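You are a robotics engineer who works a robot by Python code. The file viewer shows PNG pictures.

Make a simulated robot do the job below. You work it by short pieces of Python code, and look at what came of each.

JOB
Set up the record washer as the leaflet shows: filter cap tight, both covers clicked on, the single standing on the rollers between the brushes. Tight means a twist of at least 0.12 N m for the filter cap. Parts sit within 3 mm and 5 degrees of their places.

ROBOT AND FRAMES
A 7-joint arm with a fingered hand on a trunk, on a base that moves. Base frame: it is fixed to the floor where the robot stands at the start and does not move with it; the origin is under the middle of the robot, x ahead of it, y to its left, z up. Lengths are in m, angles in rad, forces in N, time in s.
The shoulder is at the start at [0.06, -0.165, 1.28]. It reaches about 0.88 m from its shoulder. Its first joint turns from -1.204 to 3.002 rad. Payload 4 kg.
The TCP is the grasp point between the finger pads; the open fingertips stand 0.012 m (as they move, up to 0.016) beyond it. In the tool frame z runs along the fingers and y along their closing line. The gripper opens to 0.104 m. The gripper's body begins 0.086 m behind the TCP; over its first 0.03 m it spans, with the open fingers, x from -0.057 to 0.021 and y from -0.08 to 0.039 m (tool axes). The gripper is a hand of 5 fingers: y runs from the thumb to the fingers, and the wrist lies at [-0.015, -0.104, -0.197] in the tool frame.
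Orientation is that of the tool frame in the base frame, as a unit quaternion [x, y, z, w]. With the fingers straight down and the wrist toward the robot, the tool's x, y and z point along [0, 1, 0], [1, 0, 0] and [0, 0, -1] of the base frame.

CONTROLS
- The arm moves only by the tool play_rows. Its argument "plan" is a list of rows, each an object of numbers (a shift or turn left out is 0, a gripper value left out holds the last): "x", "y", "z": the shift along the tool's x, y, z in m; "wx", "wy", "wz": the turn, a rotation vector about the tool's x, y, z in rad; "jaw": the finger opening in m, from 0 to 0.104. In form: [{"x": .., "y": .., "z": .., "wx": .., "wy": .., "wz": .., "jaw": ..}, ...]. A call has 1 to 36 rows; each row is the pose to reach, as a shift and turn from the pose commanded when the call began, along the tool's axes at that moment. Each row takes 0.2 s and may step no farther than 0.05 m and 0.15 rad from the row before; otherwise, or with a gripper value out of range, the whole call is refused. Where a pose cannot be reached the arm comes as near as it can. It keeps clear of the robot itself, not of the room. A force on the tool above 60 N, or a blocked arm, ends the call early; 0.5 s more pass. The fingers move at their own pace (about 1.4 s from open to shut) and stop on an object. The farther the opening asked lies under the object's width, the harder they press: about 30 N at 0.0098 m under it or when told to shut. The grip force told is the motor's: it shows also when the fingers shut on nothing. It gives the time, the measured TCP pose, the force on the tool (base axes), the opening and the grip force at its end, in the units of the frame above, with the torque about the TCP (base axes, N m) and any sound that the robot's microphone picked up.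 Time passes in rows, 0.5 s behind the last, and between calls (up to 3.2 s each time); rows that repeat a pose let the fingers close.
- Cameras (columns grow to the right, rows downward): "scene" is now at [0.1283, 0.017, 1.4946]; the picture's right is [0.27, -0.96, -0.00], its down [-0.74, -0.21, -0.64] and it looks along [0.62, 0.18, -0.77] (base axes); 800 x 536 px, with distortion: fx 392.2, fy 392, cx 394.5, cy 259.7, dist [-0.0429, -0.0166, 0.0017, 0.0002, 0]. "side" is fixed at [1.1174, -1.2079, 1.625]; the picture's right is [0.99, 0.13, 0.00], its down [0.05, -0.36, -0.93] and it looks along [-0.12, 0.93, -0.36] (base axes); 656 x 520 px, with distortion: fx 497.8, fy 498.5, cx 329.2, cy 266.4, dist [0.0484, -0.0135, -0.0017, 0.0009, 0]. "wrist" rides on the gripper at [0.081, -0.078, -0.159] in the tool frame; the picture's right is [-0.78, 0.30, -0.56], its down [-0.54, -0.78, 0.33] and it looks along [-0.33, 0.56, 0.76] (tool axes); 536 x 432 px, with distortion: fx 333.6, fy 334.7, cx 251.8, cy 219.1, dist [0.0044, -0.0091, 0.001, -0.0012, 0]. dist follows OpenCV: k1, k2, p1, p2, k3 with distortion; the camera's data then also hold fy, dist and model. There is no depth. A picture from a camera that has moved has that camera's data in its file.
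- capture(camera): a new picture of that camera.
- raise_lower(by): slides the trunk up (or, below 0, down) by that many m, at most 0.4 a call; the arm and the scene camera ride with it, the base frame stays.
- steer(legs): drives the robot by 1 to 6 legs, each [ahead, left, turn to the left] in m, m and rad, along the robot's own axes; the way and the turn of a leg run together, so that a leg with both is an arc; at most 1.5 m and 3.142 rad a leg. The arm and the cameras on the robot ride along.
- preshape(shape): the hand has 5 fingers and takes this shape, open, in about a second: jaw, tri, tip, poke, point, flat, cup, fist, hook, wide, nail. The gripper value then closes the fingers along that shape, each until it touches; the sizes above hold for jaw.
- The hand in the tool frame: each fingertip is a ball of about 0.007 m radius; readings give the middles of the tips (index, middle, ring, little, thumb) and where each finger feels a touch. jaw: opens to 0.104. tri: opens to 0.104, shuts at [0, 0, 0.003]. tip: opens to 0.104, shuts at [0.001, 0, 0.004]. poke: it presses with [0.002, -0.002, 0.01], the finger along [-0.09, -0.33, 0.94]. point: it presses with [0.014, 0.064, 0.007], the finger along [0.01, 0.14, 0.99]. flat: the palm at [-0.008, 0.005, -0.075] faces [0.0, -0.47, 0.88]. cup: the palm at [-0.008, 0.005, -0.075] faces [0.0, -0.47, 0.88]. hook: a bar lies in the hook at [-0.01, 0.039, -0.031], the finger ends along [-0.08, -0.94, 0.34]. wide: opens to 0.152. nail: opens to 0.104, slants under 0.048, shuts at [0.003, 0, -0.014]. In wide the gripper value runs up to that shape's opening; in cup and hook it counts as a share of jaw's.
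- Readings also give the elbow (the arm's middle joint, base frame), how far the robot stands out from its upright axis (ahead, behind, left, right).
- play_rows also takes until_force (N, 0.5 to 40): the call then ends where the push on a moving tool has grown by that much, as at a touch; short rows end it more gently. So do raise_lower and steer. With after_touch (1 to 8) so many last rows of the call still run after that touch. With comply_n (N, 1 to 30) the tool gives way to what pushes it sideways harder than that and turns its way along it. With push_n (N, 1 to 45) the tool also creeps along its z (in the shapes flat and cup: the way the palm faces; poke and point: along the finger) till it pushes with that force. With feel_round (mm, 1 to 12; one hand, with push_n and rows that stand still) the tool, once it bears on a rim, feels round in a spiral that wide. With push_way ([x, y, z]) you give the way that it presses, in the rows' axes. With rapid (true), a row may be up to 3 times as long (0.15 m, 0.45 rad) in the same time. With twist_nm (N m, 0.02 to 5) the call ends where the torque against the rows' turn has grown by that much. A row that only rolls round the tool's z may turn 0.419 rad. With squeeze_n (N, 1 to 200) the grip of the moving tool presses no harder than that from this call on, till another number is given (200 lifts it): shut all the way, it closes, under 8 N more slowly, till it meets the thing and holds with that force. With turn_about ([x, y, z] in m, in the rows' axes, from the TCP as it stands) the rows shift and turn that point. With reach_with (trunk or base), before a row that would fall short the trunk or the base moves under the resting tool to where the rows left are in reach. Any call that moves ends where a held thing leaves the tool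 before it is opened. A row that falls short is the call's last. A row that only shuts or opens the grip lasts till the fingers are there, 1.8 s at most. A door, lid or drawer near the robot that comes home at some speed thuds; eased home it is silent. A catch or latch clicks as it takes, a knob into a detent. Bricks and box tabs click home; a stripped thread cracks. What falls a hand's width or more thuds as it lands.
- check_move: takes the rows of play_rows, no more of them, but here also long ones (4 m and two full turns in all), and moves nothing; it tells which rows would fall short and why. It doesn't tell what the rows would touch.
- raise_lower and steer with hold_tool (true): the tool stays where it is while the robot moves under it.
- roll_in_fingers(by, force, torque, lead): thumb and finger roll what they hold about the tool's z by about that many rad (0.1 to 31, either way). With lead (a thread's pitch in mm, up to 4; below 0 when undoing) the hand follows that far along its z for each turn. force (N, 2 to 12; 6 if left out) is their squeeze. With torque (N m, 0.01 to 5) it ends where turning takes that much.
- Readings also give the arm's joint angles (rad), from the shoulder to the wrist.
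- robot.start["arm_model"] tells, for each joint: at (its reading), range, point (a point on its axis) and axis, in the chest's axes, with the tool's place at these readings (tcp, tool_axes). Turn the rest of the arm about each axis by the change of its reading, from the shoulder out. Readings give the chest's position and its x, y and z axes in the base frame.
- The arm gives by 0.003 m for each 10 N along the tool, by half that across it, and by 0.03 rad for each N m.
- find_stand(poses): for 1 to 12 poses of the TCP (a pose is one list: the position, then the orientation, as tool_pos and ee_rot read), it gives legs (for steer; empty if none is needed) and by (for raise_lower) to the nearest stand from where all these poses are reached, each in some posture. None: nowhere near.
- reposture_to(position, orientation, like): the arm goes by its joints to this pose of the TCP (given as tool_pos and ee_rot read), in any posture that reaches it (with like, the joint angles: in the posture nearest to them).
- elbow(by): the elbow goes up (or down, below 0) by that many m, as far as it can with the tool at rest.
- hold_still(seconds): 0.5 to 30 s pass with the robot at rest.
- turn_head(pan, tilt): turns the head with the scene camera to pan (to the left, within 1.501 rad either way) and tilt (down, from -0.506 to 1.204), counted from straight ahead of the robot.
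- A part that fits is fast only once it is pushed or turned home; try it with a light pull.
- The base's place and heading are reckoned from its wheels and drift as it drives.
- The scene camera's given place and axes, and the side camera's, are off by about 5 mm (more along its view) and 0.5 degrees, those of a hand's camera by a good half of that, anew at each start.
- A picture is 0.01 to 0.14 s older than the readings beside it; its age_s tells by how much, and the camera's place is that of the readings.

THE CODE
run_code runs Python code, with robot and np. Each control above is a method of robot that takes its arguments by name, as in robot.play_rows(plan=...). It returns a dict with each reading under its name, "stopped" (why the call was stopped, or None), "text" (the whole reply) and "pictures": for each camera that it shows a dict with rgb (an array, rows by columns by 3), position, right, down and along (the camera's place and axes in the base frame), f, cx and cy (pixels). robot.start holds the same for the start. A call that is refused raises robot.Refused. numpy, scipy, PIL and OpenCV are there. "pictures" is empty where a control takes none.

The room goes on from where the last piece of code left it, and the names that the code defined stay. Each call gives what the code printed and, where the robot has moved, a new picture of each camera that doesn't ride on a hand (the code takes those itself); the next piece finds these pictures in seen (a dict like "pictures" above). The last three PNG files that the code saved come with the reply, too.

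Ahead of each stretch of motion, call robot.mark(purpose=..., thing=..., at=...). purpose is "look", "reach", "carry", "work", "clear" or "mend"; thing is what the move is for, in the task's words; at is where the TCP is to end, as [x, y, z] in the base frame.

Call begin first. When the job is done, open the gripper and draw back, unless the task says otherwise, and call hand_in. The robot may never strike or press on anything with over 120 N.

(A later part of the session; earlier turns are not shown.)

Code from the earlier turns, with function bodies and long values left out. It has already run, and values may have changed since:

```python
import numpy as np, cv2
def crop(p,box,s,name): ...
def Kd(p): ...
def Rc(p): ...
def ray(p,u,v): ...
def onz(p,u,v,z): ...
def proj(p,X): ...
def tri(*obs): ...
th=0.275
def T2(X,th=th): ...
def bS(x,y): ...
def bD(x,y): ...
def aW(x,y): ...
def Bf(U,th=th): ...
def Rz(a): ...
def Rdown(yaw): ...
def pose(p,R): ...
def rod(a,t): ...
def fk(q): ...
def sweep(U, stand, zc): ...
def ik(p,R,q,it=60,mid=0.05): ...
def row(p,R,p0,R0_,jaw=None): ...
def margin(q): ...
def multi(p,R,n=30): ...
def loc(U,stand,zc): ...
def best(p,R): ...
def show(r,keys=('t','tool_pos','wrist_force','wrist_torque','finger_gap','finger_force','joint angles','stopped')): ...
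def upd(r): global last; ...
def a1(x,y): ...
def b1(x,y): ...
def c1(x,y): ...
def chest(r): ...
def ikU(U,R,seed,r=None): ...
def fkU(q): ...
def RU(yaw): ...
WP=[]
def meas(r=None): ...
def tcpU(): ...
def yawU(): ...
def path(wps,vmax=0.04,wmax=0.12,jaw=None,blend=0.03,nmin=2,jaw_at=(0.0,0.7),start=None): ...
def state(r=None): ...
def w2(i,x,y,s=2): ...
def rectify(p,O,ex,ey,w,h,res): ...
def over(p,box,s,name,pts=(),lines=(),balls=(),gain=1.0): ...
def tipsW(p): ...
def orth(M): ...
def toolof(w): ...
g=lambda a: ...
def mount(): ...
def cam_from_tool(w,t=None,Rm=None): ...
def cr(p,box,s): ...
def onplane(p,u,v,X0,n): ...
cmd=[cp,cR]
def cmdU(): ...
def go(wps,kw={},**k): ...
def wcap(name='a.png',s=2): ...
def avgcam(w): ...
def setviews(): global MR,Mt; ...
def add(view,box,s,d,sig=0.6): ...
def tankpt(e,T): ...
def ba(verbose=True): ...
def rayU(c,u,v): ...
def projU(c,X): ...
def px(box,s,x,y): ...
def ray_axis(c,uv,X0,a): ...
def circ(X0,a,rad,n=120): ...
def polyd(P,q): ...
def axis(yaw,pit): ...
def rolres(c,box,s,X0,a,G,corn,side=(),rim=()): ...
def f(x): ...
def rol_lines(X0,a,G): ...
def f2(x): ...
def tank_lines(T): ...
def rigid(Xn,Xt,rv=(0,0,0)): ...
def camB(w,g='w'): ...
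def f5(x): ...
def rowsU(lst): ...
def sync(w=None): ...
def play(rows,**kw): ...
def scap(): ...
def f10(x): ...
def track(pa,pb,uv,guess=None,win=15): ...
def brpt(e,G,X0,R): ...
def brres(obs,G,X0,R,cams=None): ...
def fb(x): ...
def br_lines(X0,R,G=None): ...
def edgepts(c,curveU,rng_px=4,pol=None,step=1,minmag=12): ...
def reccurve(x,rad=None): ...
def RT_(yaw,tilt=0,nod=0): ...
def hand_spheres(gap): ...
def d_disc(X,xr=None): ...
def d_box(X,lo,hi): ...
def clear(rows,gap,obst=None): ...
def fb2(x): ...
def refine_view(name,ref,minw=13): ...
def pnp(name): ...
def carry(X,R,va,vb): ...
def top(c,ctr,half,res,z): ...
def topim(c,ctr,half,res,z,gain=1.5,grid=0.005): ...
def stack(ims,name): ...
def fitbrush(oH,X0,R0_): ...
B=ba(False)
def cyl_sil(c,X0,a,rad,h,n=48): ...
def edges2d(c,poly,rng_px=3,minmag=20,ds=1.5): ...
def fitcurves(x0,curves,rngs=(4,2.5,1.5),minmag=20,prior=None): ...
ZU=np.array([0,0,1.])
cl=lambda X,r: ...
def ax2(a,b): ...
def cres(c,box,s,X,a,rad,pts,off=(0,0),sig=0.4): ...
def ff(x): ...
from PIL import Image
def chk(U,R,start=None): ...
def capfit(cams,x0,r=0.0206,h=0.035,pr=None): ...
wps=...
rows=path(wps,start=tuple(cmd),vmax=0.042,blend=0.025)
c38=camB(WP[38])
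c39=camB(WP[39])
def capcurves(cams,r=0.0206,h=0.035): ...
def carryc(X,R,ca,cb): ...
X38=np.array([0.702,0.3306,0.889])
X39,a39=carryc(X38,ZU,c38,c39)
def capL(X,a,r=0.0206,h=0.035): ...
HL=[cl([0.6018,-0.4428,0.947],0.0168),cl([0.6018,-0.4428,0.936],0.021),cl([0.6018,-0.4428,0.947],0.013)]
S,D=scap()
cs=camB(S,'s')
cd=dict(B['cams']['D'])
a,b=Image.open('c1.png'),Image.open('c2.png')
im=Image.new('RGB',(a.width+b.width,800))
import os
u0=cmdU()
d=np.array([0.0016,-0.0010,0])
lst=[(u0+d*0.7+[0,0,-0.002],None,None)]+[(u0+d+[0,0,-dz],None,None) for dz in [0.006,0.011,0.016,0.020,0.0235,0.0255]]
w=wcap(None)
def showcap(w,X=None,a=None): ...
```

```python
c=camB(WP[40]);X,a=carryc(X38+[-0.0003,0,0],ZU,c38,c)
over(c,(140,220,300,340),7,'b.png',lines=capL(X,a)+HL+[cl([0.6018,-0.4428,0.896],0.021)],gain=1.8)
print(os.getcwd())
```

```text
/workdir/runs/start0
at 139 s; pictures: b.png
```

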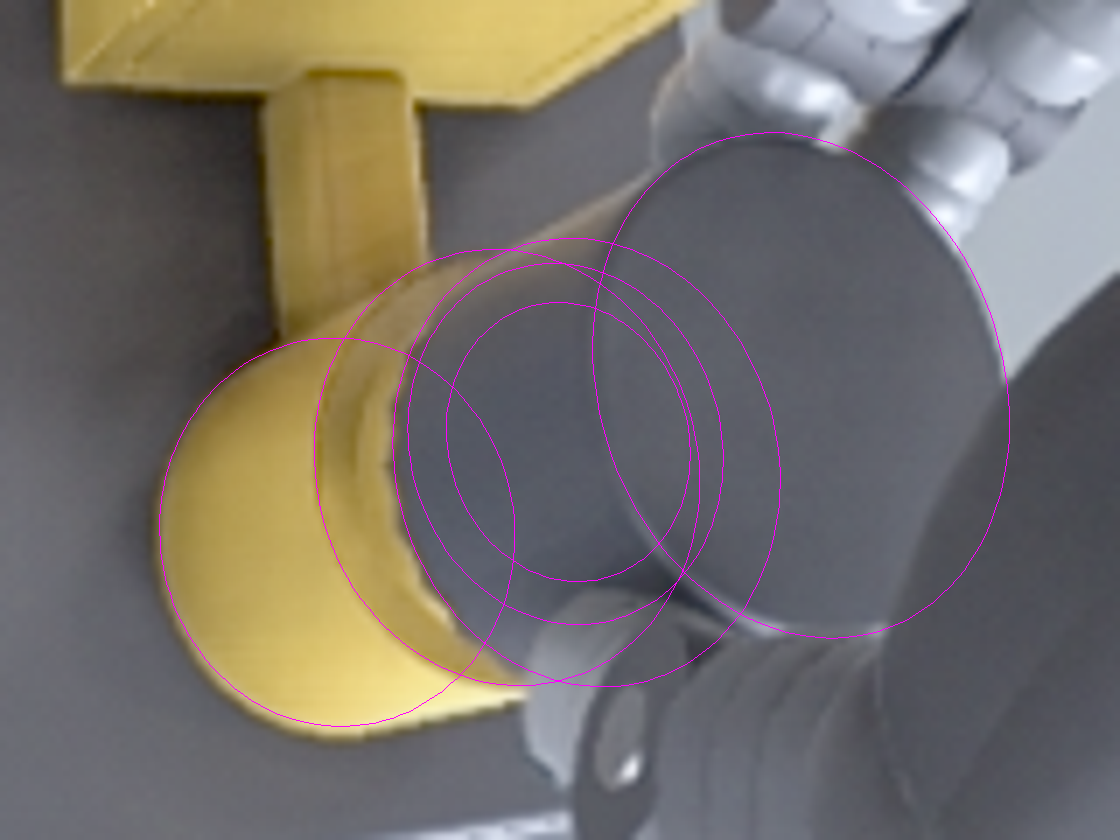

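```python
u0=cmdU();print(u0)
d=np.array([-0.0002,0.0014,0])
lst=[(u0+d+[0,0,-0.0005],None,None)]+[(u0+d+[0,0,-dz],None,None) for dz in np.arange(0.002,0.0161,0.002)]
r=play(rowsU(lst),until_force=3.0)
w=wcap(None);setviews()
def showcap(w,X=None,a=None,box=(140,220,300,340)):
    c=camB(w)
    if X is None: X,a=carryc(X38+[-0.0003,0,0],ZU,c38,c)
    print('cap',X,a)
    S,D=scap();cs=camB(S,'s');cd=dict(B['cams']['D']);cd['rgb']=D['rgb']
    over(cs,(630,210,700,290),10,'/tmp/c1.png',lines=capL(X,a)+HL[1:2],gain=1.3)
    over(cd,(175,345,235,415),11.43,'/tmp/c2.png',lines=capL(X,a)+HL[1:2],gain=1.5)
    a_,b_=Image.open('/tmp/c1.png'),Image.open('/tmp/c2.png');im=Image.new('RGB',(a_.width+b_.width,800));im.paste(a_,(0,0));im.paste(b_,(a_.width,0))
    os.remove('/tmp/c1.png');os.remove('/tmp/c2.png');im.save('c.png')
    over(c,box,7,'b.png',lines=capL(X,a)+HL[:2]+[cl([0.6018,-0.4428,0.896],0.021)],gain=1.8)
showcap(w)
```

```text
[ 0.6051 -0.4438  0.9735]
t 140.9 U [ 0.6024 -0.4422  0.9708] yaw 59.7 z [ 0.001 -0.003 -1.   ] F(U) [-0.1 -1.   1.5] M(U) [ 0.01  0.02 -0.01] gap 0.0336 grip 14.1 q [0.754, 1.381, -0.895, 0.857, 2.204, -1.377, -1.641] stopped stopped in row 6: the force on the tool changed by as much as was asked; the commanded pose now lies on the row's line, as far along as the tool got
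    fingertips: [[0.009, 0.0235, 0.0046], [-0.0085, 0.0226, 0.0038], [-0.0249, -0.0054, -0.0663], [-0.0371, -0.0061, -0.0716], [-0.0003, -0.0259, 0.0024]]
    touch: [[0.0073, 0.0186, 0.0037], [-0.006, 0.0189, 0.0044], -, -, [0.0, -0.0214, 0.0037]]
    joints allow a turn about the tool's z of: [1.047, -0.524]
    stopped in row 6: the force on the tool changed by as much as was asked; the commanded pose now lies on the row's line, as far along as the tool got
    meas-cmd mm [-2.5  0.2  0. ] rot mrad [-3. -1. -6.]
wrist pic 41 tool from cam [ 0.6017 -0.4434  0.9699]
cap [ 0.6023 -0.4426  0.945 ] [0.0056 0.0005 1.    ]
at 141 s; pictures: scene, side, c.png, b.png
```

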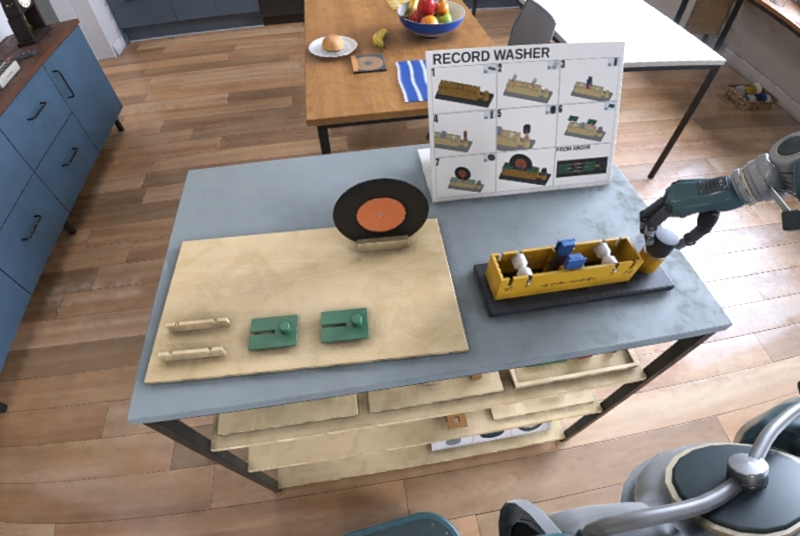

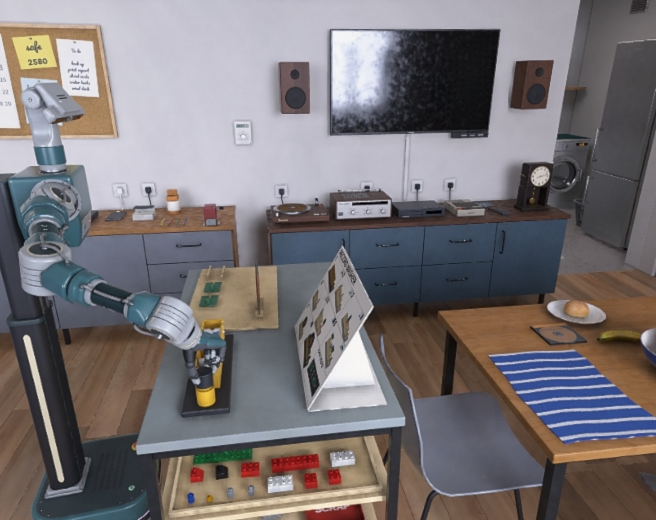

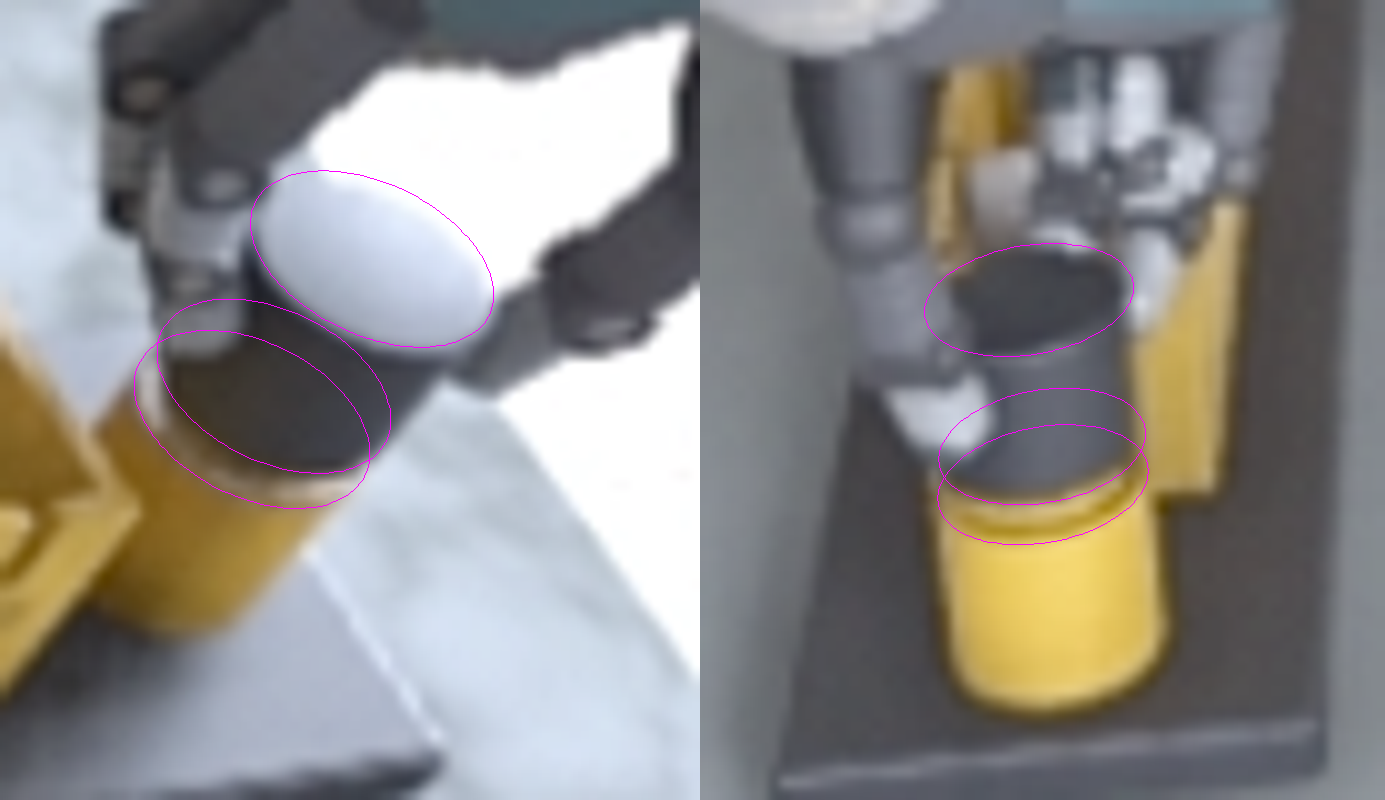

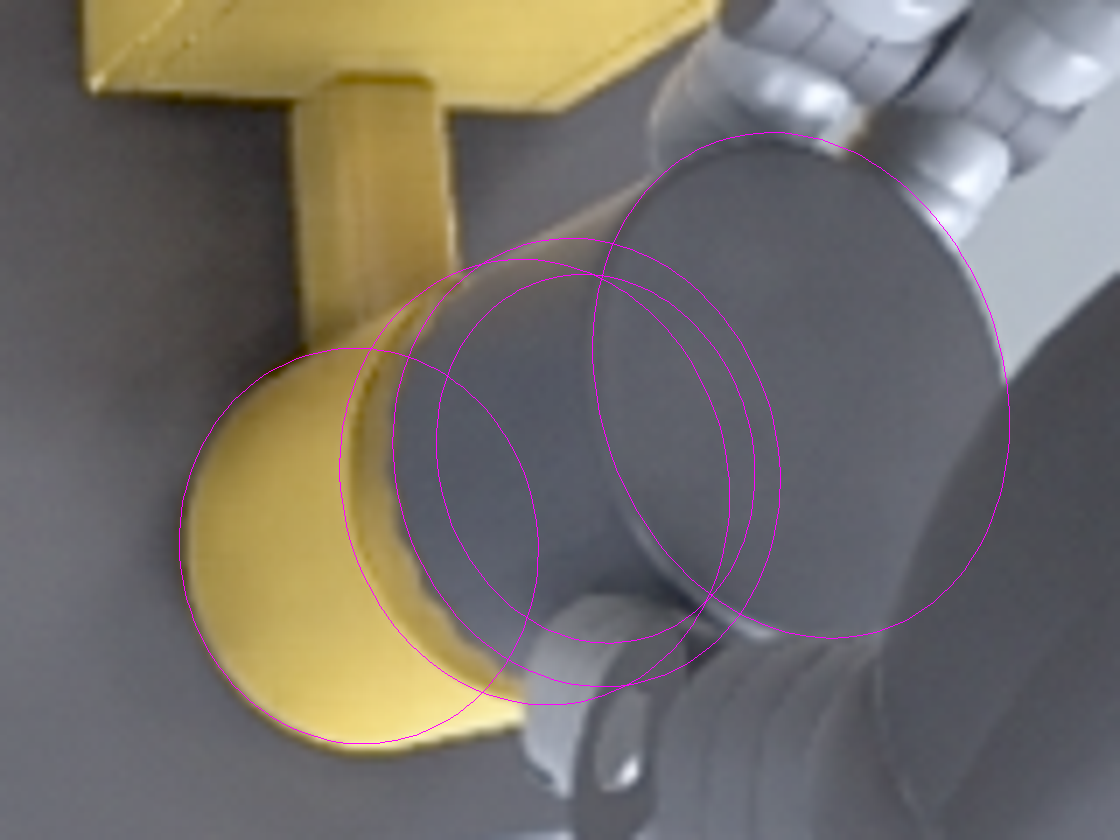

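```python
robot.mark(purpose='work',thing='filter cap',at=list(Bf([0.6020,-0.4428,0.966])))
def rollrows(tot,step=0.2):
    n=int(np.ceil(abs(tot)/step))+1
    s=np.r_[0.5,np.ones(n-2),0.5];s=np.cumsum(s)/s.sum()*tot
    return [{'wz':float(x)} for x in s]
rows=rollrows(np.radians(90),0.18)
print(robot.check_move(plan=rows)['text'])
r=play(rows,push_n=4,twist_nm=0.15)
print(r['text'])
w=wcap('w.png');setviews()
```

```text
every row is in reach
fingertips at the last pose, as now bent (base frame): [[0.724, -0.259, 0.965], [0.72, -0.276, 0.965], [0.688, -0.285, 1.035], [0.684, -0.296, 1.04], [0.674, -0.255, 0.966]]
t 143.3 U [ 0.6028 -0.4428  0.969 ] yaw -30.1 z [ 0.007 -0.006 -1.   ] F(U) [ 1.6 -2.9  2.8] M(U) [-0.02 -0.04  0.05] gap 0.0337 grip 13.6 q [0.145, 1.78, -0.73, 1.648, 1.052, -0.518, 1.1] stopped None
    fingertips: [[0.009, 0.0235, 0.0046], [-0.0093, 0.0241, 0.0044], [-0.0249, -0.0054, -0.0663], [-0.0381, -0.0044, -0.0704], [0.0002, -0.0244, 0.0023]]
    touch: [[0.0073, 0.0195, 0.004], [-0.0073, 0.0201, 0.0032], -, -, [-0.0003, -0.0205, 0.0026]]
    joints allow a turn about the tool's z of: [2.793, -0.175]
    meas-cmd mm [0. 0. 0.] rot mrad [-6. -7. -2.]
t: 143.3
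tool_pos: [0.7004, -0.2625, 0.969]
ee_rot: [0.79, 0.613, 0.002, 0.004]
wrist_force: [2.3, -2.4, 2.8]
wrist_torque: [-0.01, -0.04, 0.05]
finger_gap: 0.0337
finger_force: 13.6
shape: tri
fingertips: [[0.009, 0.0235, 0.0046], [-0.0093, 0.0241, 0.0044], [-0.0249, -0.0054, -0.0663], [-0.0381, -0.0044, -0.0704], [0.0002, -0.0244, 0.0023]]
touch: [[0.0073, 0.0195, 0.004], [-0.0073, 0.0201, 0.0032], -, -, [-0.0003, -0.0205, 0.0026]]
joint angles: [0.145, 1.78, -0.73, 1.648, 1.052, -0.518, 1.1]
elbow: [0.3263, -0.3076, 1.3411]
joints allow a turn about the tool's z of: [2.793, -0.175]
trunk travel left (down, up): [-0.777, 0.133]
robot x, y, heading: [0.0792, 0.1324, 0.377]
stands out: [0.48, 0.24, 0.24, 0.659]
chest position: [0.0845, 0.1287, 1.2818]
chest axes: [[0.9296, 0.3686, -0.0011], [-0.3686, 0.9296, 0.0047], [0.0027, -0.0039, 1.0]]
head pan, tilt: [-0.251, 0.92]
wrist pic 42 tool from cam [ 0.6019 -0.4422  0.9692]
at 143 s; pictures: scene, side, w.png
```

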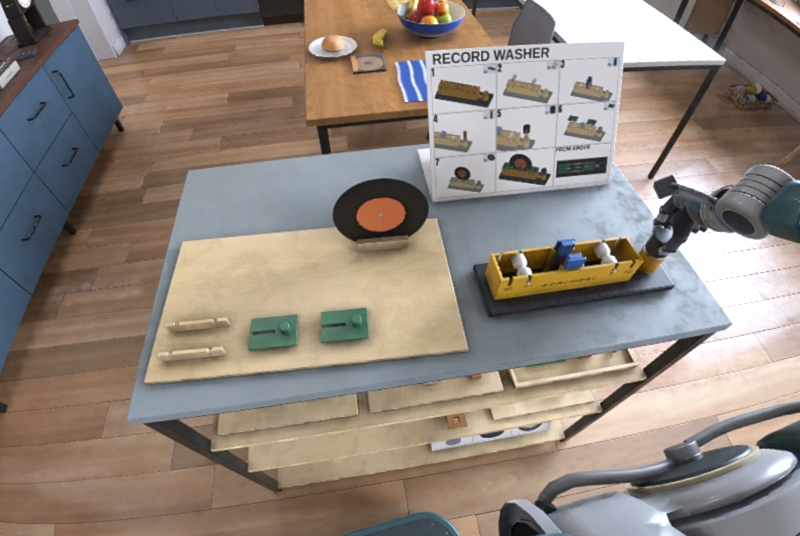

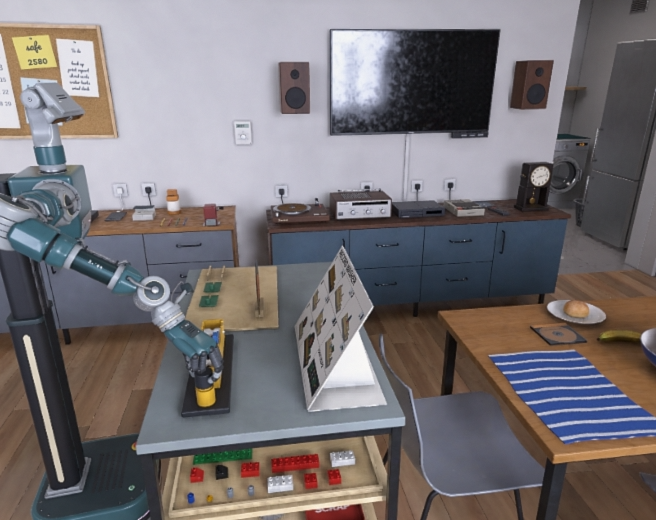

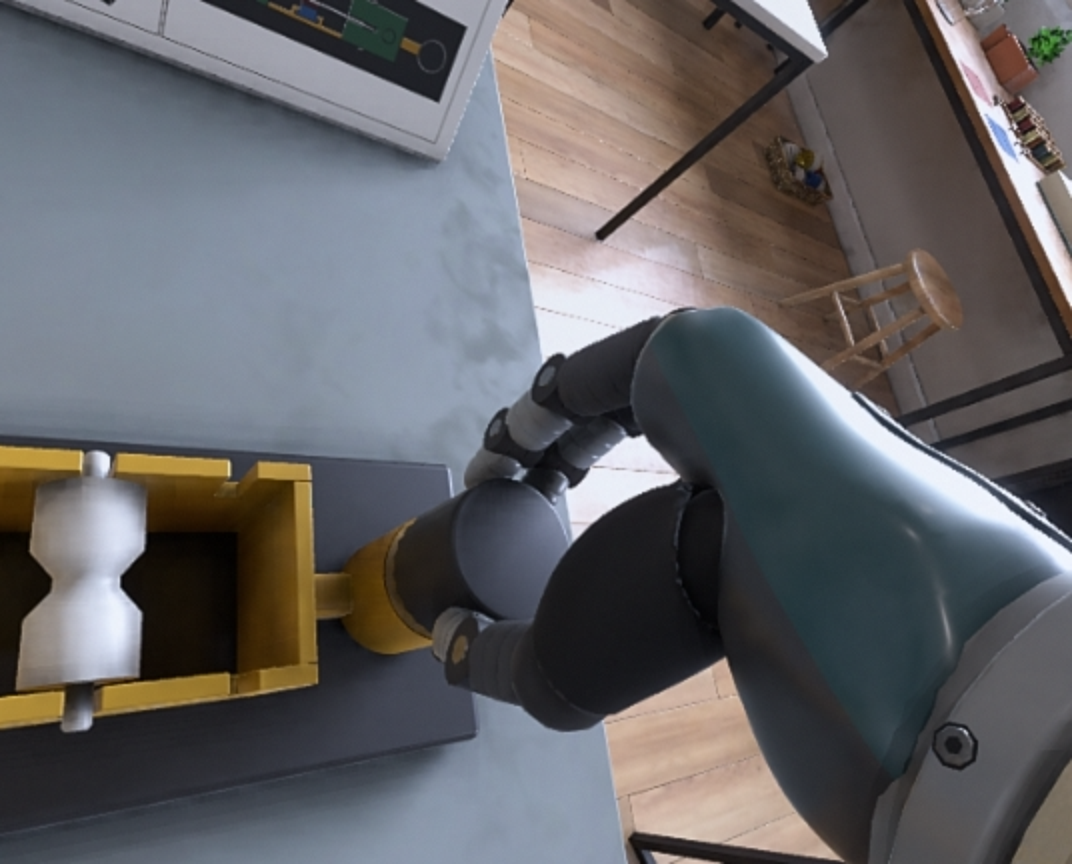

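```python
rows=rollrows(np.radians(100),0.18)
sh=cmd[1].T@Bf([0.0003,-0.0005,0])
for i,l in enumerate(rows):
    f=min(1,(i+1)/3);l.update(x=float(sh[0]*f),y=float(sh[1]*f))
print(robot.check_move(plan=rows)['text'])
r=play(rows,push_n=4,twist_nm=0.15)
print(r['elbow'])
w=wcap('w.png');setviews()
```

```text
every row is in reach
fingertips at the last pose, as now bent (base frame): [[0.699, -0.287, 0.963], [0.682, -0.28, 0.962], [0.679, -0.247, 1.032], [0.668, -0.242, 1.037], [0.71, -0.239, 0.963]]
t 146.0 U [ 0.6023 -0.443   0.9674] yaw -130.0 z [ 0.007 -0.008 -1.   ] F(U) [ 1.  -2.5  3.6] M(U) [-0.06  0.03 -0.01] gap 0.034 grip 14.1 q [0.632, 1.087, -0.485, 1.239, 0.602, -2.018, 2.155] stopped None
    fingertips: [[0.009, 0.0235, 0.0046], [-0.0093, 0.0241, 0.0044], [-0.0249, -0.0054, -0.0663], [-0.0381, -0.0044, -0.0704], [0.0025, -0.025, 0.0033]]
    touch: [[0.0069, 0.0191, 0.0041], [-0.0059, 0.0205, 0.0043], -, -, [0.0022, -0.0201, 0.0025]]
    joints allow a turn about the tool's z of: [1.047, -1.92]
    meas-cmd mm [0. 0. 0.] rot mrad [-8. -7.  0.]
[0.4118, -0.2337, 1.158]
wrist pic 43 tool from cam [ 0.6019 -0.4433  0.9676]
at 146 s; pictures: scene, side, w.png
```

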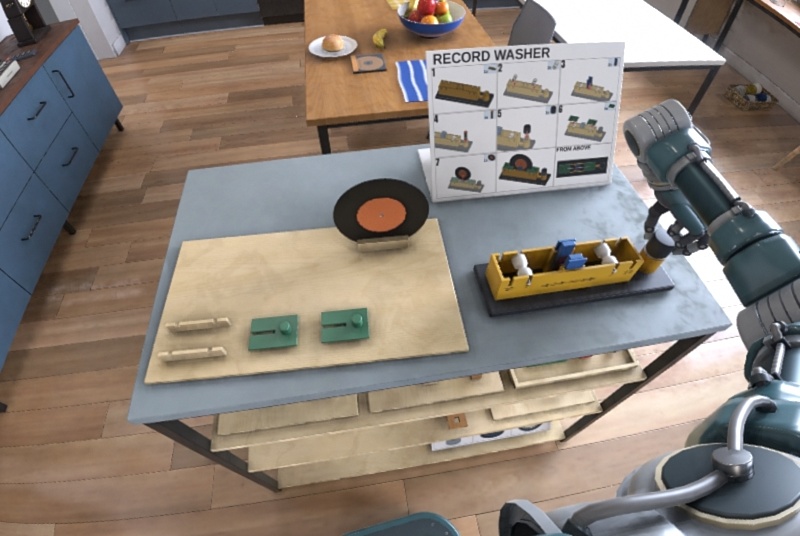

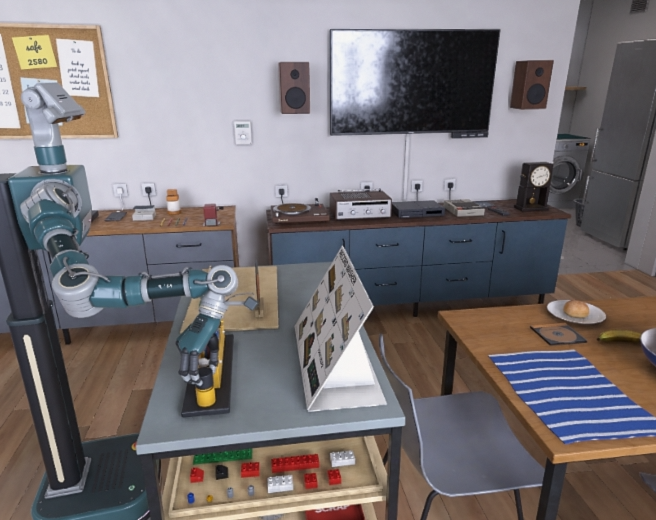

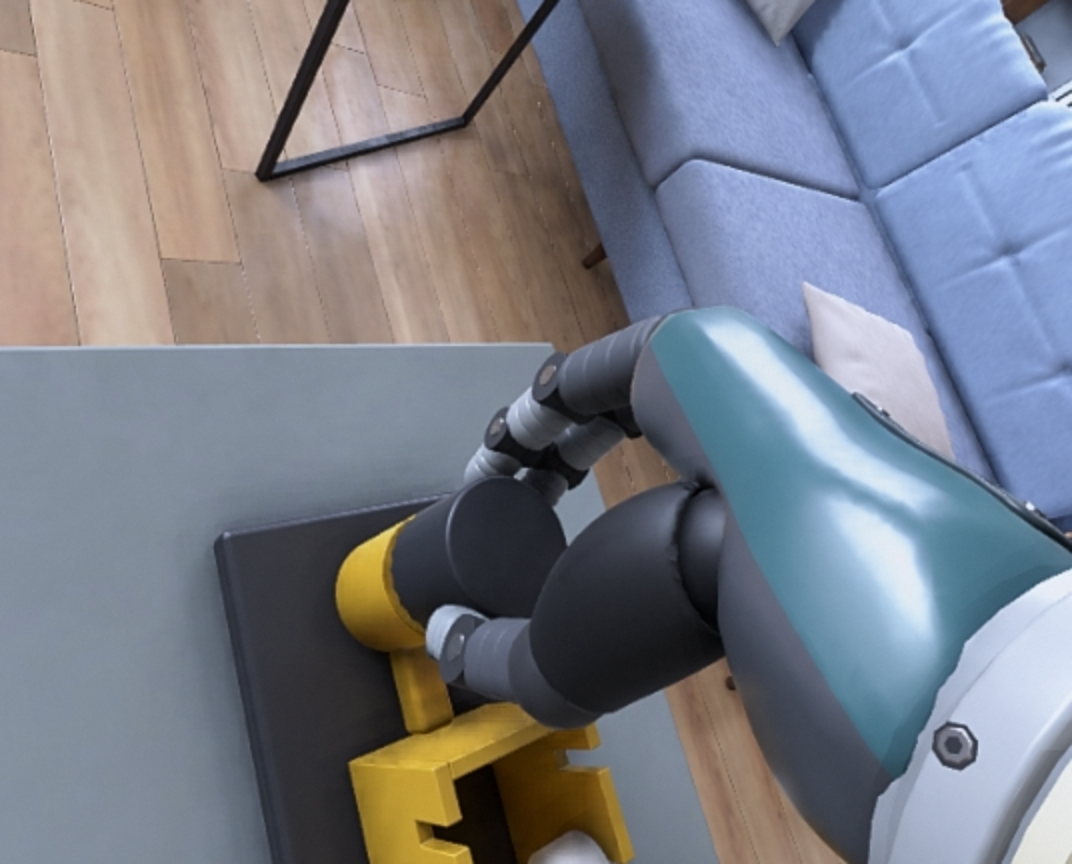

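```python
robot.mark(purpose='reach',thing='filter cap',at=list(Bf([0.6020,-0.4428,0.967])))
rows=[{'jaw':0.054,'z':-0.0008}]+[dict(l,z=-0.001) for l in rollrows(-np.radians(175),0.30)]
print(robot.check_move(plan=rows)['text'])
r=play(rows)
w=wcap('w.png');setviews()
```

```text
every row is in reach
fingertips at the last pose, as now bent (base frame): [[0.703, -0.237, 0.962], [0.72, -0.245, 0.962], [0.719, -0.278, 1.032], [0.729, -0.284, 1.037], [0.686, -0.283, 0.963]]
t 151.9 U [ 0.6039 -0.442   0.9663] yaw 44.7 z [ 0.001 -0.003 -1.   ] F(U) [-0.6 -0.8 -0.6] M(U) [-0.02 -0.03 -0.01] gap 0.0537 grip 0.1 q [0.572, 1.489, -0.852, 1.035, 2.316, -1.108, -1.422] stopped None
    fingertips: [[0.0088, 0.0336, 0.0042], [-0.0094, 0.0342, 0.0039], [-0.0245, -0.007, -0.0548], [-0.0362, -0.0098, -0.0613], [0.0001, -0.0357, 0.003]]
    joints allow a turn about the tool's z of: [0.698, -0.698]
    meas-cmd mm [ 1.5  1.  -2.1] rot mrad [-3. -1. -5.]
wrist pic 44 tool from cam [ 0.6035 -0.4422  0.9663]
at 152 s; pictures: scene, side, w.png
```

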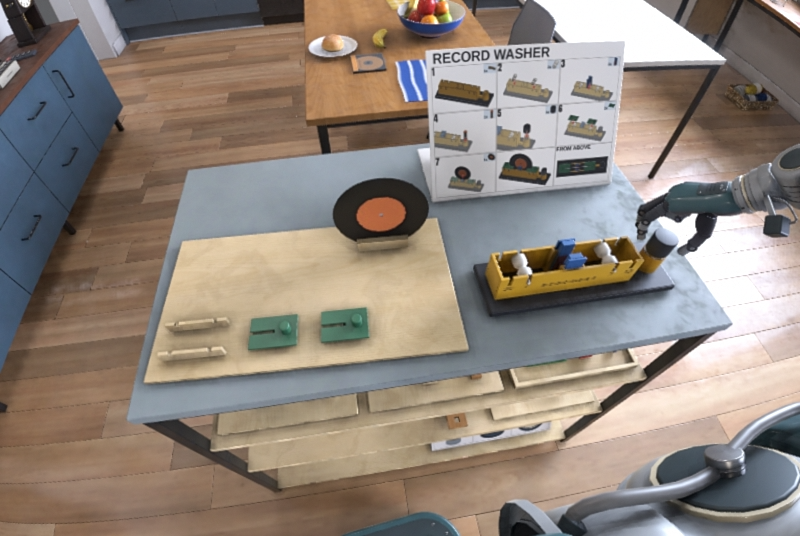

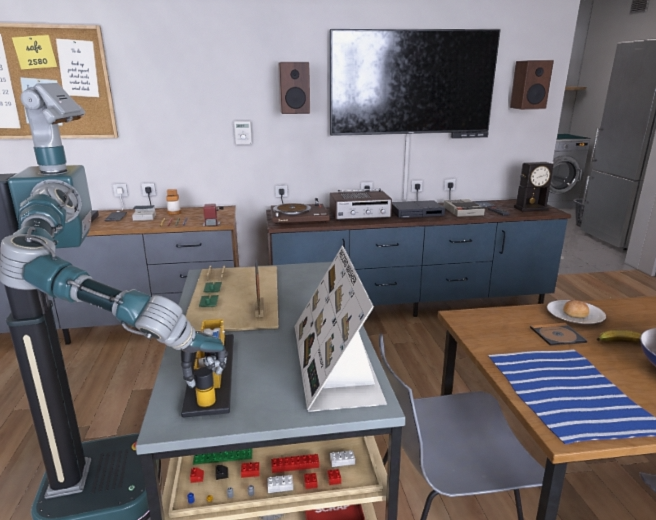

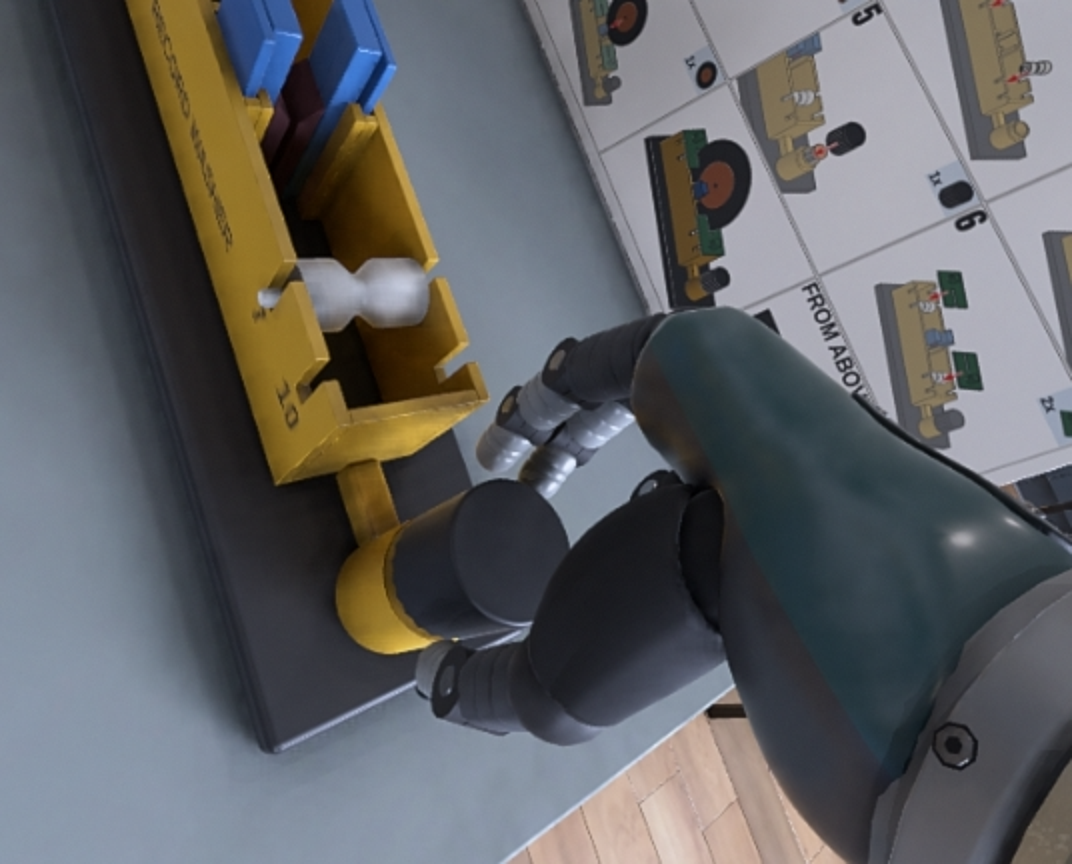

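```python
sh=cmd[1].T@Bf([-0.0006,-0.0008,0])
r=play([{'x':float(sh[0]),'y':float(sh[1])},{'x':float(sh[0]),'y':float(sh[1]),'jaw':0.0}],squeeze_n=14)
robot.mark(purpose='work',thing='filter cap',at=list(Bf([0.6020,-0.4428,0.964])))
rows=rollrows(np.radians(170),0.12)
print(len(rows),robot.check_move(plan=rows)['text'])
r=play(rows,push_n=3,twist_nm=0.2)
print(r['text'][:400])
w=wcap('w.png');setviews()
```

```text
t 154.4 U [ 0.6031 -0.4426  0.9665] yaw 44.6 z [ 0.004 -0.005 -1.   ] F(U) [2.5 0.  0.1] M(U) [ 0.03 -0.04  0.  ] gap 0.0327 grip 13.5 q [0.567, 1.494, -0.852, 1.033, 2.325, -1.107, -1.428] stopped None
    fingertips: [[0.0091, 0.0246, 0.0033], [-0.0093, 0.0226, 0.0043], [-0.0246, -0.0055, -0.0645], [-0.037, -0.0058, -0.0701], [-0.0002, -0.0256, 0.0023]]
    touch: [[0.0064, 0.0204, 0.0044], [-0.0068, 0.0184, 0.0039], -, -, [0.0008, -0.0213, 0.0029]]
    joints allow a turn about the tool's z of: [0.698, -0.698]
    meas-cmd mm [ 1.3  1.2 -1.9] rot mrad [-5. -4. -7.]
26 every row is in reach
fingertips at the last pose, as now bent (base frame): [[0.7, -0.288, 0.962], [0.683, -0.281, 0.962], [0.678, -0.249, 1.031], [0.666, -0.245, 1.036], [0.708, -0.238, 0.963]]
t 160.0 U [ 0.6007 -0.4421  0.9639] yaw -125.2 z [ 0.006 -0.005 -1.   ] F(U) [-1.3 -1.   3.2] M(U) [-0.02 -0.01 -0.03] gap 0.032 grip 13.9 q [0.565, 1.084, -0.414, 1.279, 0.559, -1.991, 2.075] stopped None
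    fingertips: [[0.0091, 0.0246, 0.0033], [-0.0101, 0.0233, 0.0042], [-0.0249, -0.0041, -0.0657], [-0.0375, -0.0061, -0.0706], [-0.0018, -0.0257, 0.0028]]
    touch: [[0.0081, 0.0186, 0.0037], [-0.0083, 0.0173, 0.0033], -, -, [0.0003, -0.0204, 0.0035]]
    joints allow a turn about the tool's z of: [1.047, -1.745]
    meas-cmd mm [0. 0. 0.] rot mrad [-5. -6. -4.]
t: 160.0
tool_pos: [0.6982, -0.2624, 0.9639]
ee_rot: [0.986, -0.169, 0.004, 0.001]
wrist_force: [-1.0, -1.3, 3.2]
wrist_torque: [-0.02, -0.02, -0.03]
finger_gap: 0.032
finger_force: 13.9
shape: tri
fingertips: [[0.0091, 0.0246, 0.0033], [-0.0101, 0.0233, 0.0042], [-0.0249, -0.0041, -0.0657], [-0.0375, -0.0061, -0.0706], [-0.0018, -0.0257, 0.0028]]
touch: [[0.0081, 0.0186, 0.0037], [-0.0083, 0.0173
wrist pic 45 tool from cam [ 0.602  -0.4428  0.9639]
at 160 s; pictures: scene, side, w.png
```

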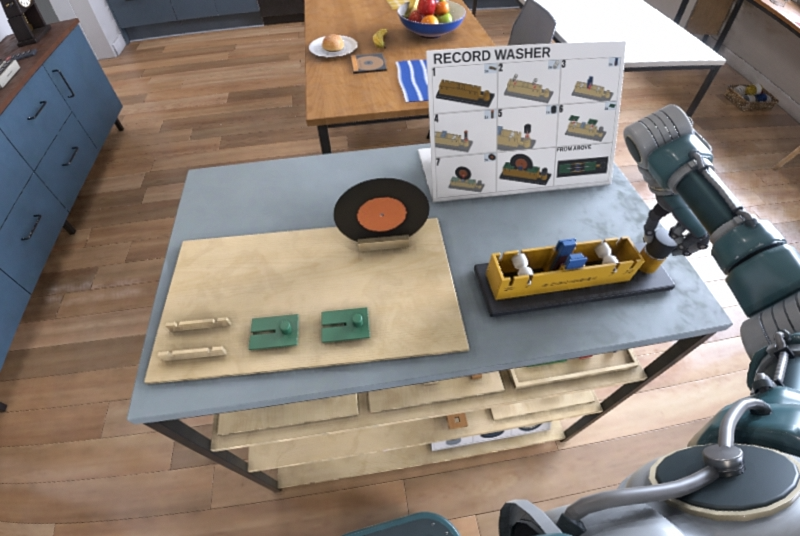

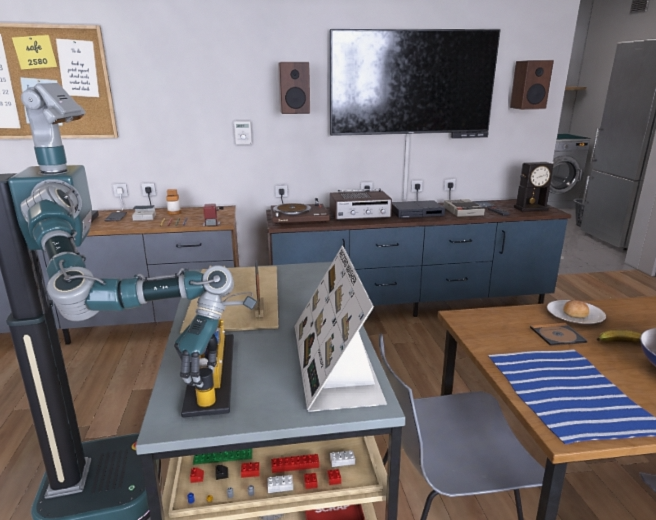

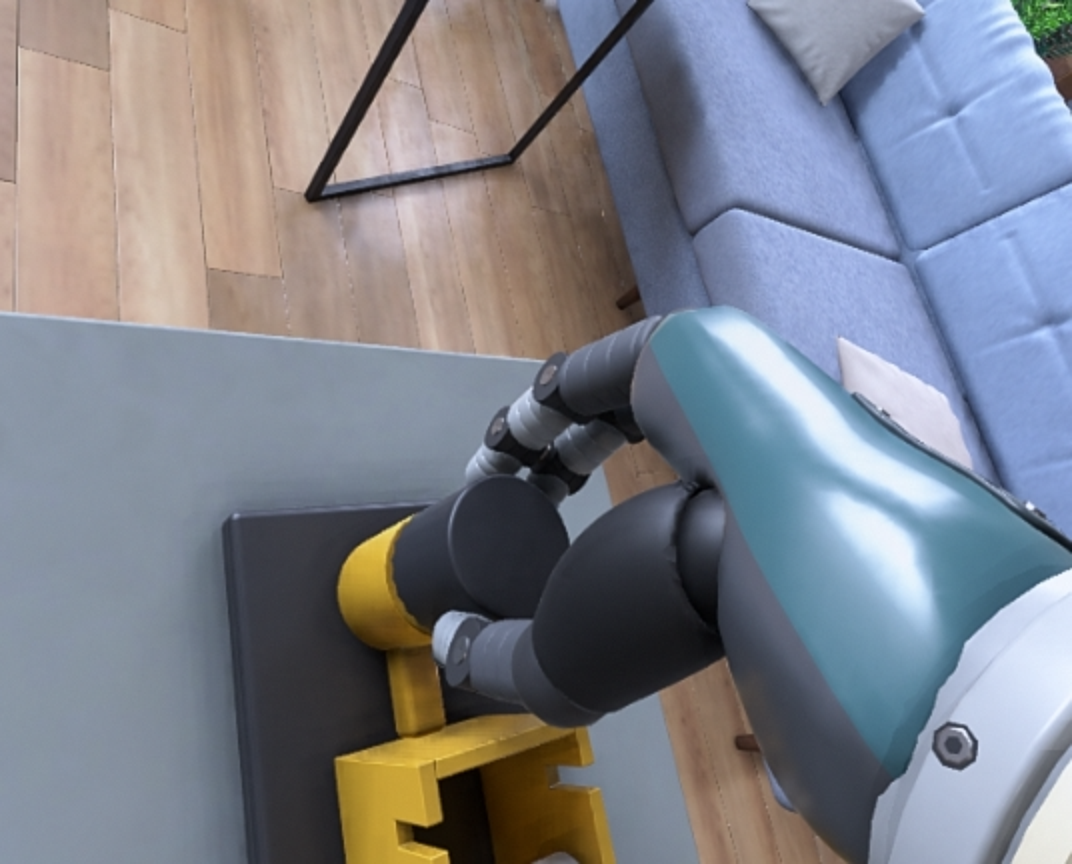

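```python
robot.mark(purpose='reach',thing='filter cap',at=list(Bf([0.6020,-0.4428,0.964])))
rows=[{'jaw':0.054,'z':-0.0008}]+[dict(l,z=-0.001) for l in rollrows(-np.radians(160),0.30)]
print(robot.check_move(plan=rows)['text'])
r=play(rows)
r=play([{'jaw':0.0}],squeeze_n=14)
robot.mark(purpose='work',thing='filter cap',at=list(Bf([0.6020,-0.4428,0.962])))
rows=rollrows(np.radians(160),0.10)
print(len(rows),robot.check_move(plan=rows)['text'])
r=play(rows,push_n=3,twist_nm=0.2)
print(r['text'][:400])
w=wcap('w.png');setviews()
```

```text
every row is in reach
fingertips at the last pose, as now bent (base frame): [[0.708, -0.239, 0.959], [0.722, -0.252, 0.959], [0.716, -0.282, 1.029], [0.724, -0.291, 1.034], [0.684, -0.284, 0.96]]
t 164.6 U [ 0.6004 -0.4422  0.964 ] yaw 34.7 z [ 0.004  0.002 -1.   ] F(U) [ 0.9 -0.1 -0.1] M(U) [-0.01  0.    0.01] gap 0.054 grip 0.1 q [0.499, 1.564, -0.89, 1.14, 2.402, -0.92, -1.297] stopped None
    fingertips: [[0.0092, 0.0345, 0.0041], [-0.0097, 0.0344, 0.0042], [-0.0251, -0.0071, -0.0556], [-0.0361, -0.0081, -0.0615], [-0.0001, -0.0345, 0.0037]]
    joints allow a turn about the tool's z of: [0.524, -0.873]
    meas-cmd mm [-0.3 -0.1 -0.9] rot mrad [ 2. -4. -5.]
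t 165.8 U [ 0.6025 -0.4429  0.9624] yaw 34.7 z [ 0.004  0.002 -1.   ] F(U) [ 1.7  0.7 -0.6] M(U) [ 0.04 -0.03  0.  ] gap 0.0342 grip 10.5 q [0.499, 1.56, -0.89, 1.138, 2.4, -0.92, -1.297] stopped None
    mean force: [0.38, 0.71, 0.15]
    fingertips: [[0.0088, 0.0234, 0.0037], [-0.0094, 0.0243, 0.0048], [-0.025, -0.0077, -0.058], [-0.0358, -0.008, -0.0639], [-0.0006, -0.0253, 0.0031]]
    touch: [[0.0057, 0.0199, 0.0035], [-0.007, 0.0193, 0.004], -, -, [-0.0004, -0.0209, 0.0035]]
    joints allow a turn about the tool's z of: [0.524, -0.873]
    meas-cmd mm [ 1.7 -0.8 -2.5] rot mrad [ 2. -4. -5.]
29 every row is in reach
fingertips at the last pose, as now bent (base frame): [[0.7, -0.289, 0.959], [0.683, -0.283, 0.959], [0.678, -0.248, 1.021], [0.668, -0.243, 1.027], [0.708, -0.238, 0.96]]
t 172.2 U [ 0.6017 -0.4437  0.9603] yaw -125.6 z [ 0.008 -0.006 -1.   ] F(U) [ 2.9 -2.3  2.5] M(U) [-0.04  0.01  0.03] gap 0.0333 grip 14.2 q [0.572, 1.094, -0.447, 1.278, 0.581, -1.977, 2.101] stopped None
    fingertips: [[0.0088, 0.0213, 0.0041], [-0.0085, 0.0226, 0.0045], [-0.0244, -0.004, -0.065], [-0.0366, -0.0063, -0.0694], [-0.0006, -0.0253, 0.0031]]
    touch: [[0.0066, 0.0194, 0.0034], [-0.0054, 0.0187, 0.0037], -, -, [0.0004, -0.0207, 0.0032]]
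    joints allow a turn about the tool's z of: [1.047, -1.745]
    meas-cmd mm [0. 0. 0.] rot mrad [ -6.  -8. -10.]
t: 172.2
tool_pos: [0.6996, -0.2636, 0.9603]
ee_rot: [0.985, -0.172, 0.005, 0.001]
wrist_force: [3.4, -1.4, 2.5]
wrist_torque: [-0.04, 0.0, 0.03]
finger_gap: 0.0333
finger_force: 14.2
shape: tri
fingertips: [[0.0088, 0.0213, 0.0041], [-0.0085, 0.0226, 0.0045], [-0.0244, -0.004, -0.065], [-0.0366, -0.0063, -0.0694], [-0.0006, -0.0253, 0.0031]]
touch: [[0.0066, 0.0194, 0.0034], [-0.0054, 0.0187, 0.0
wrist pic 46 tool from cam [ 0.6014 -0.444   0.9619]
at 172 s; pictures: scene, side, w.png
```

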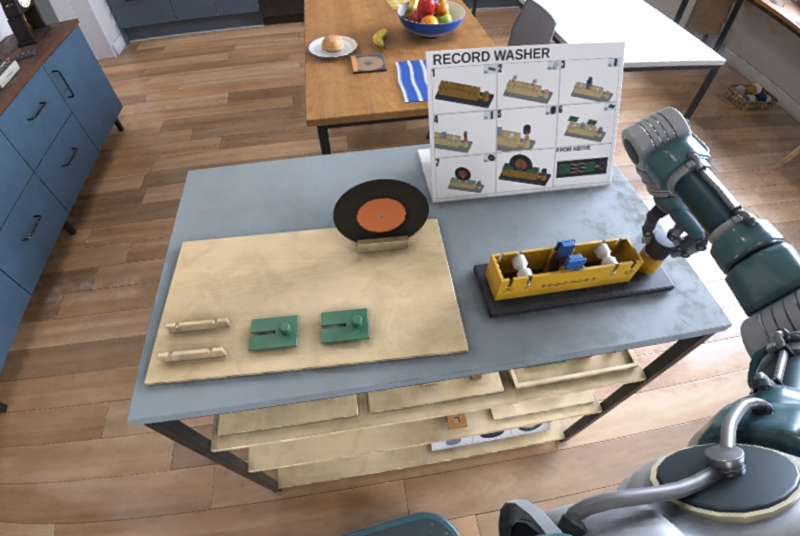

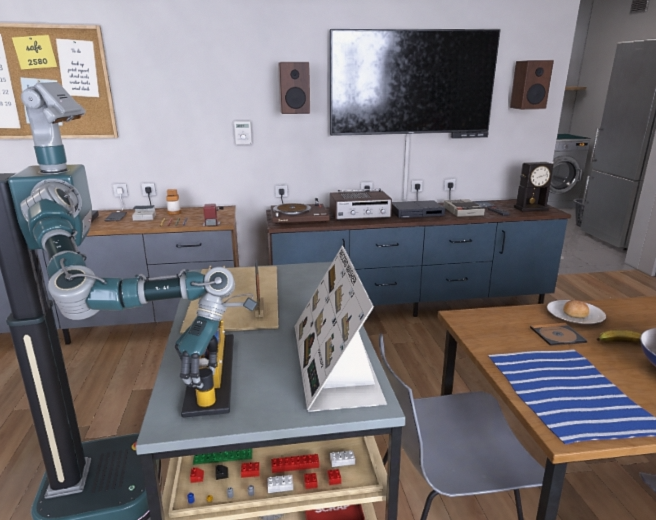

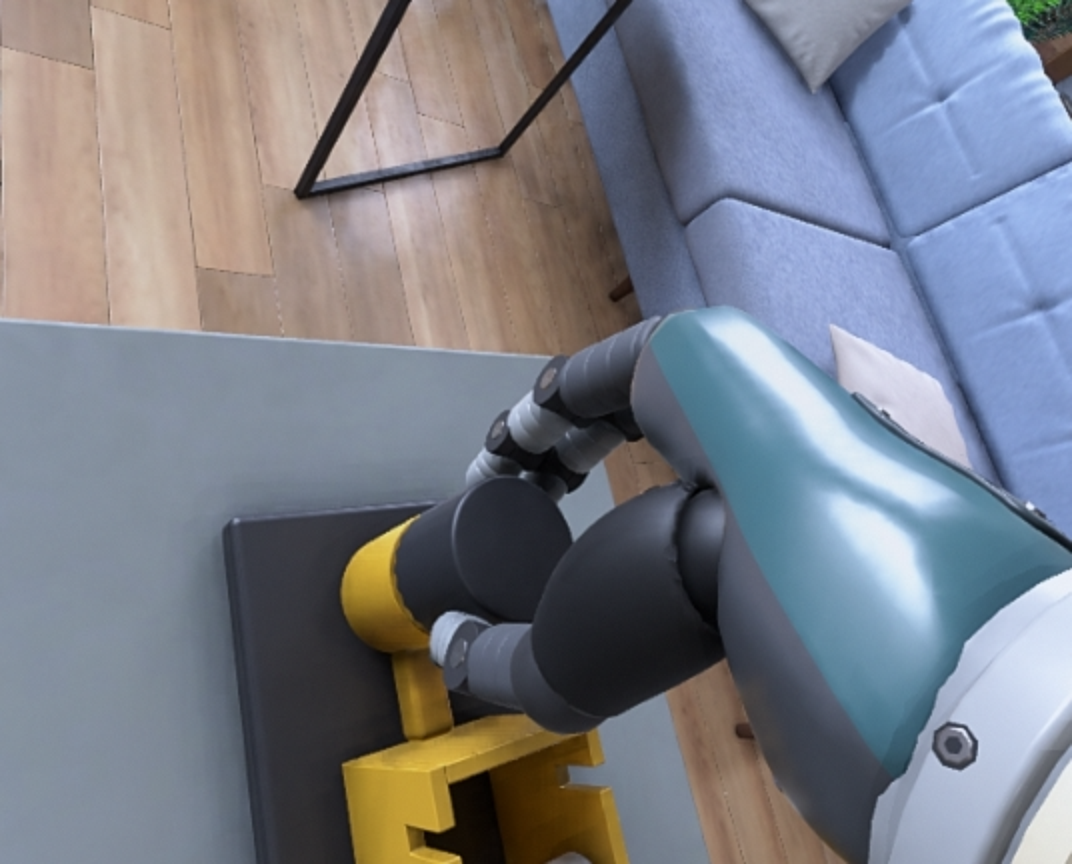

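```python
def zfit(i):
    c=camB(WP[i]);out=[]
    # fit cap top circle centre (u,v fixed prior) 
    f=lambda x:[(c,projU(c,circ(x[:3],ZU,0.0202))[:])]
    z0=T2(toolof(WP[i])[0])[2]+0.010
    return z0
ims=[]
for i,zb in [(41,0.945),(42,0.9435),(43,0.942),(44,0.942),(45,0.9395),(46,0.9375)]:
    c=camB(WP[i])
    over(c,(160,228,295,335),4,'/tmp/t.png',lines=capL(np.array([0.6018,-0.4430,zb]),ZU)+[cl([0.6018,-0.4430,0.896],0.021)],gain=1.8);ims.append(Image.open('/tmp/t.png').copy())
os.remove('/tmp/t.png')
W_,H_=ims[0].size;im=Image.new('RGB',(W_*3,H_*2))
for k,a in enumerate(ims): im.paste(a,((k%3)*W_,(k//3)*H_))
im.save('a.png')
showcap(WP[46],np.array([0.6018,-0.4430,0.9375]),ZU)
```

```text
cap [ 0.6018 -0.443   0.9375] [0. 0. 1.]
at 172 s; pictures: a.png, c.png, b.png
```

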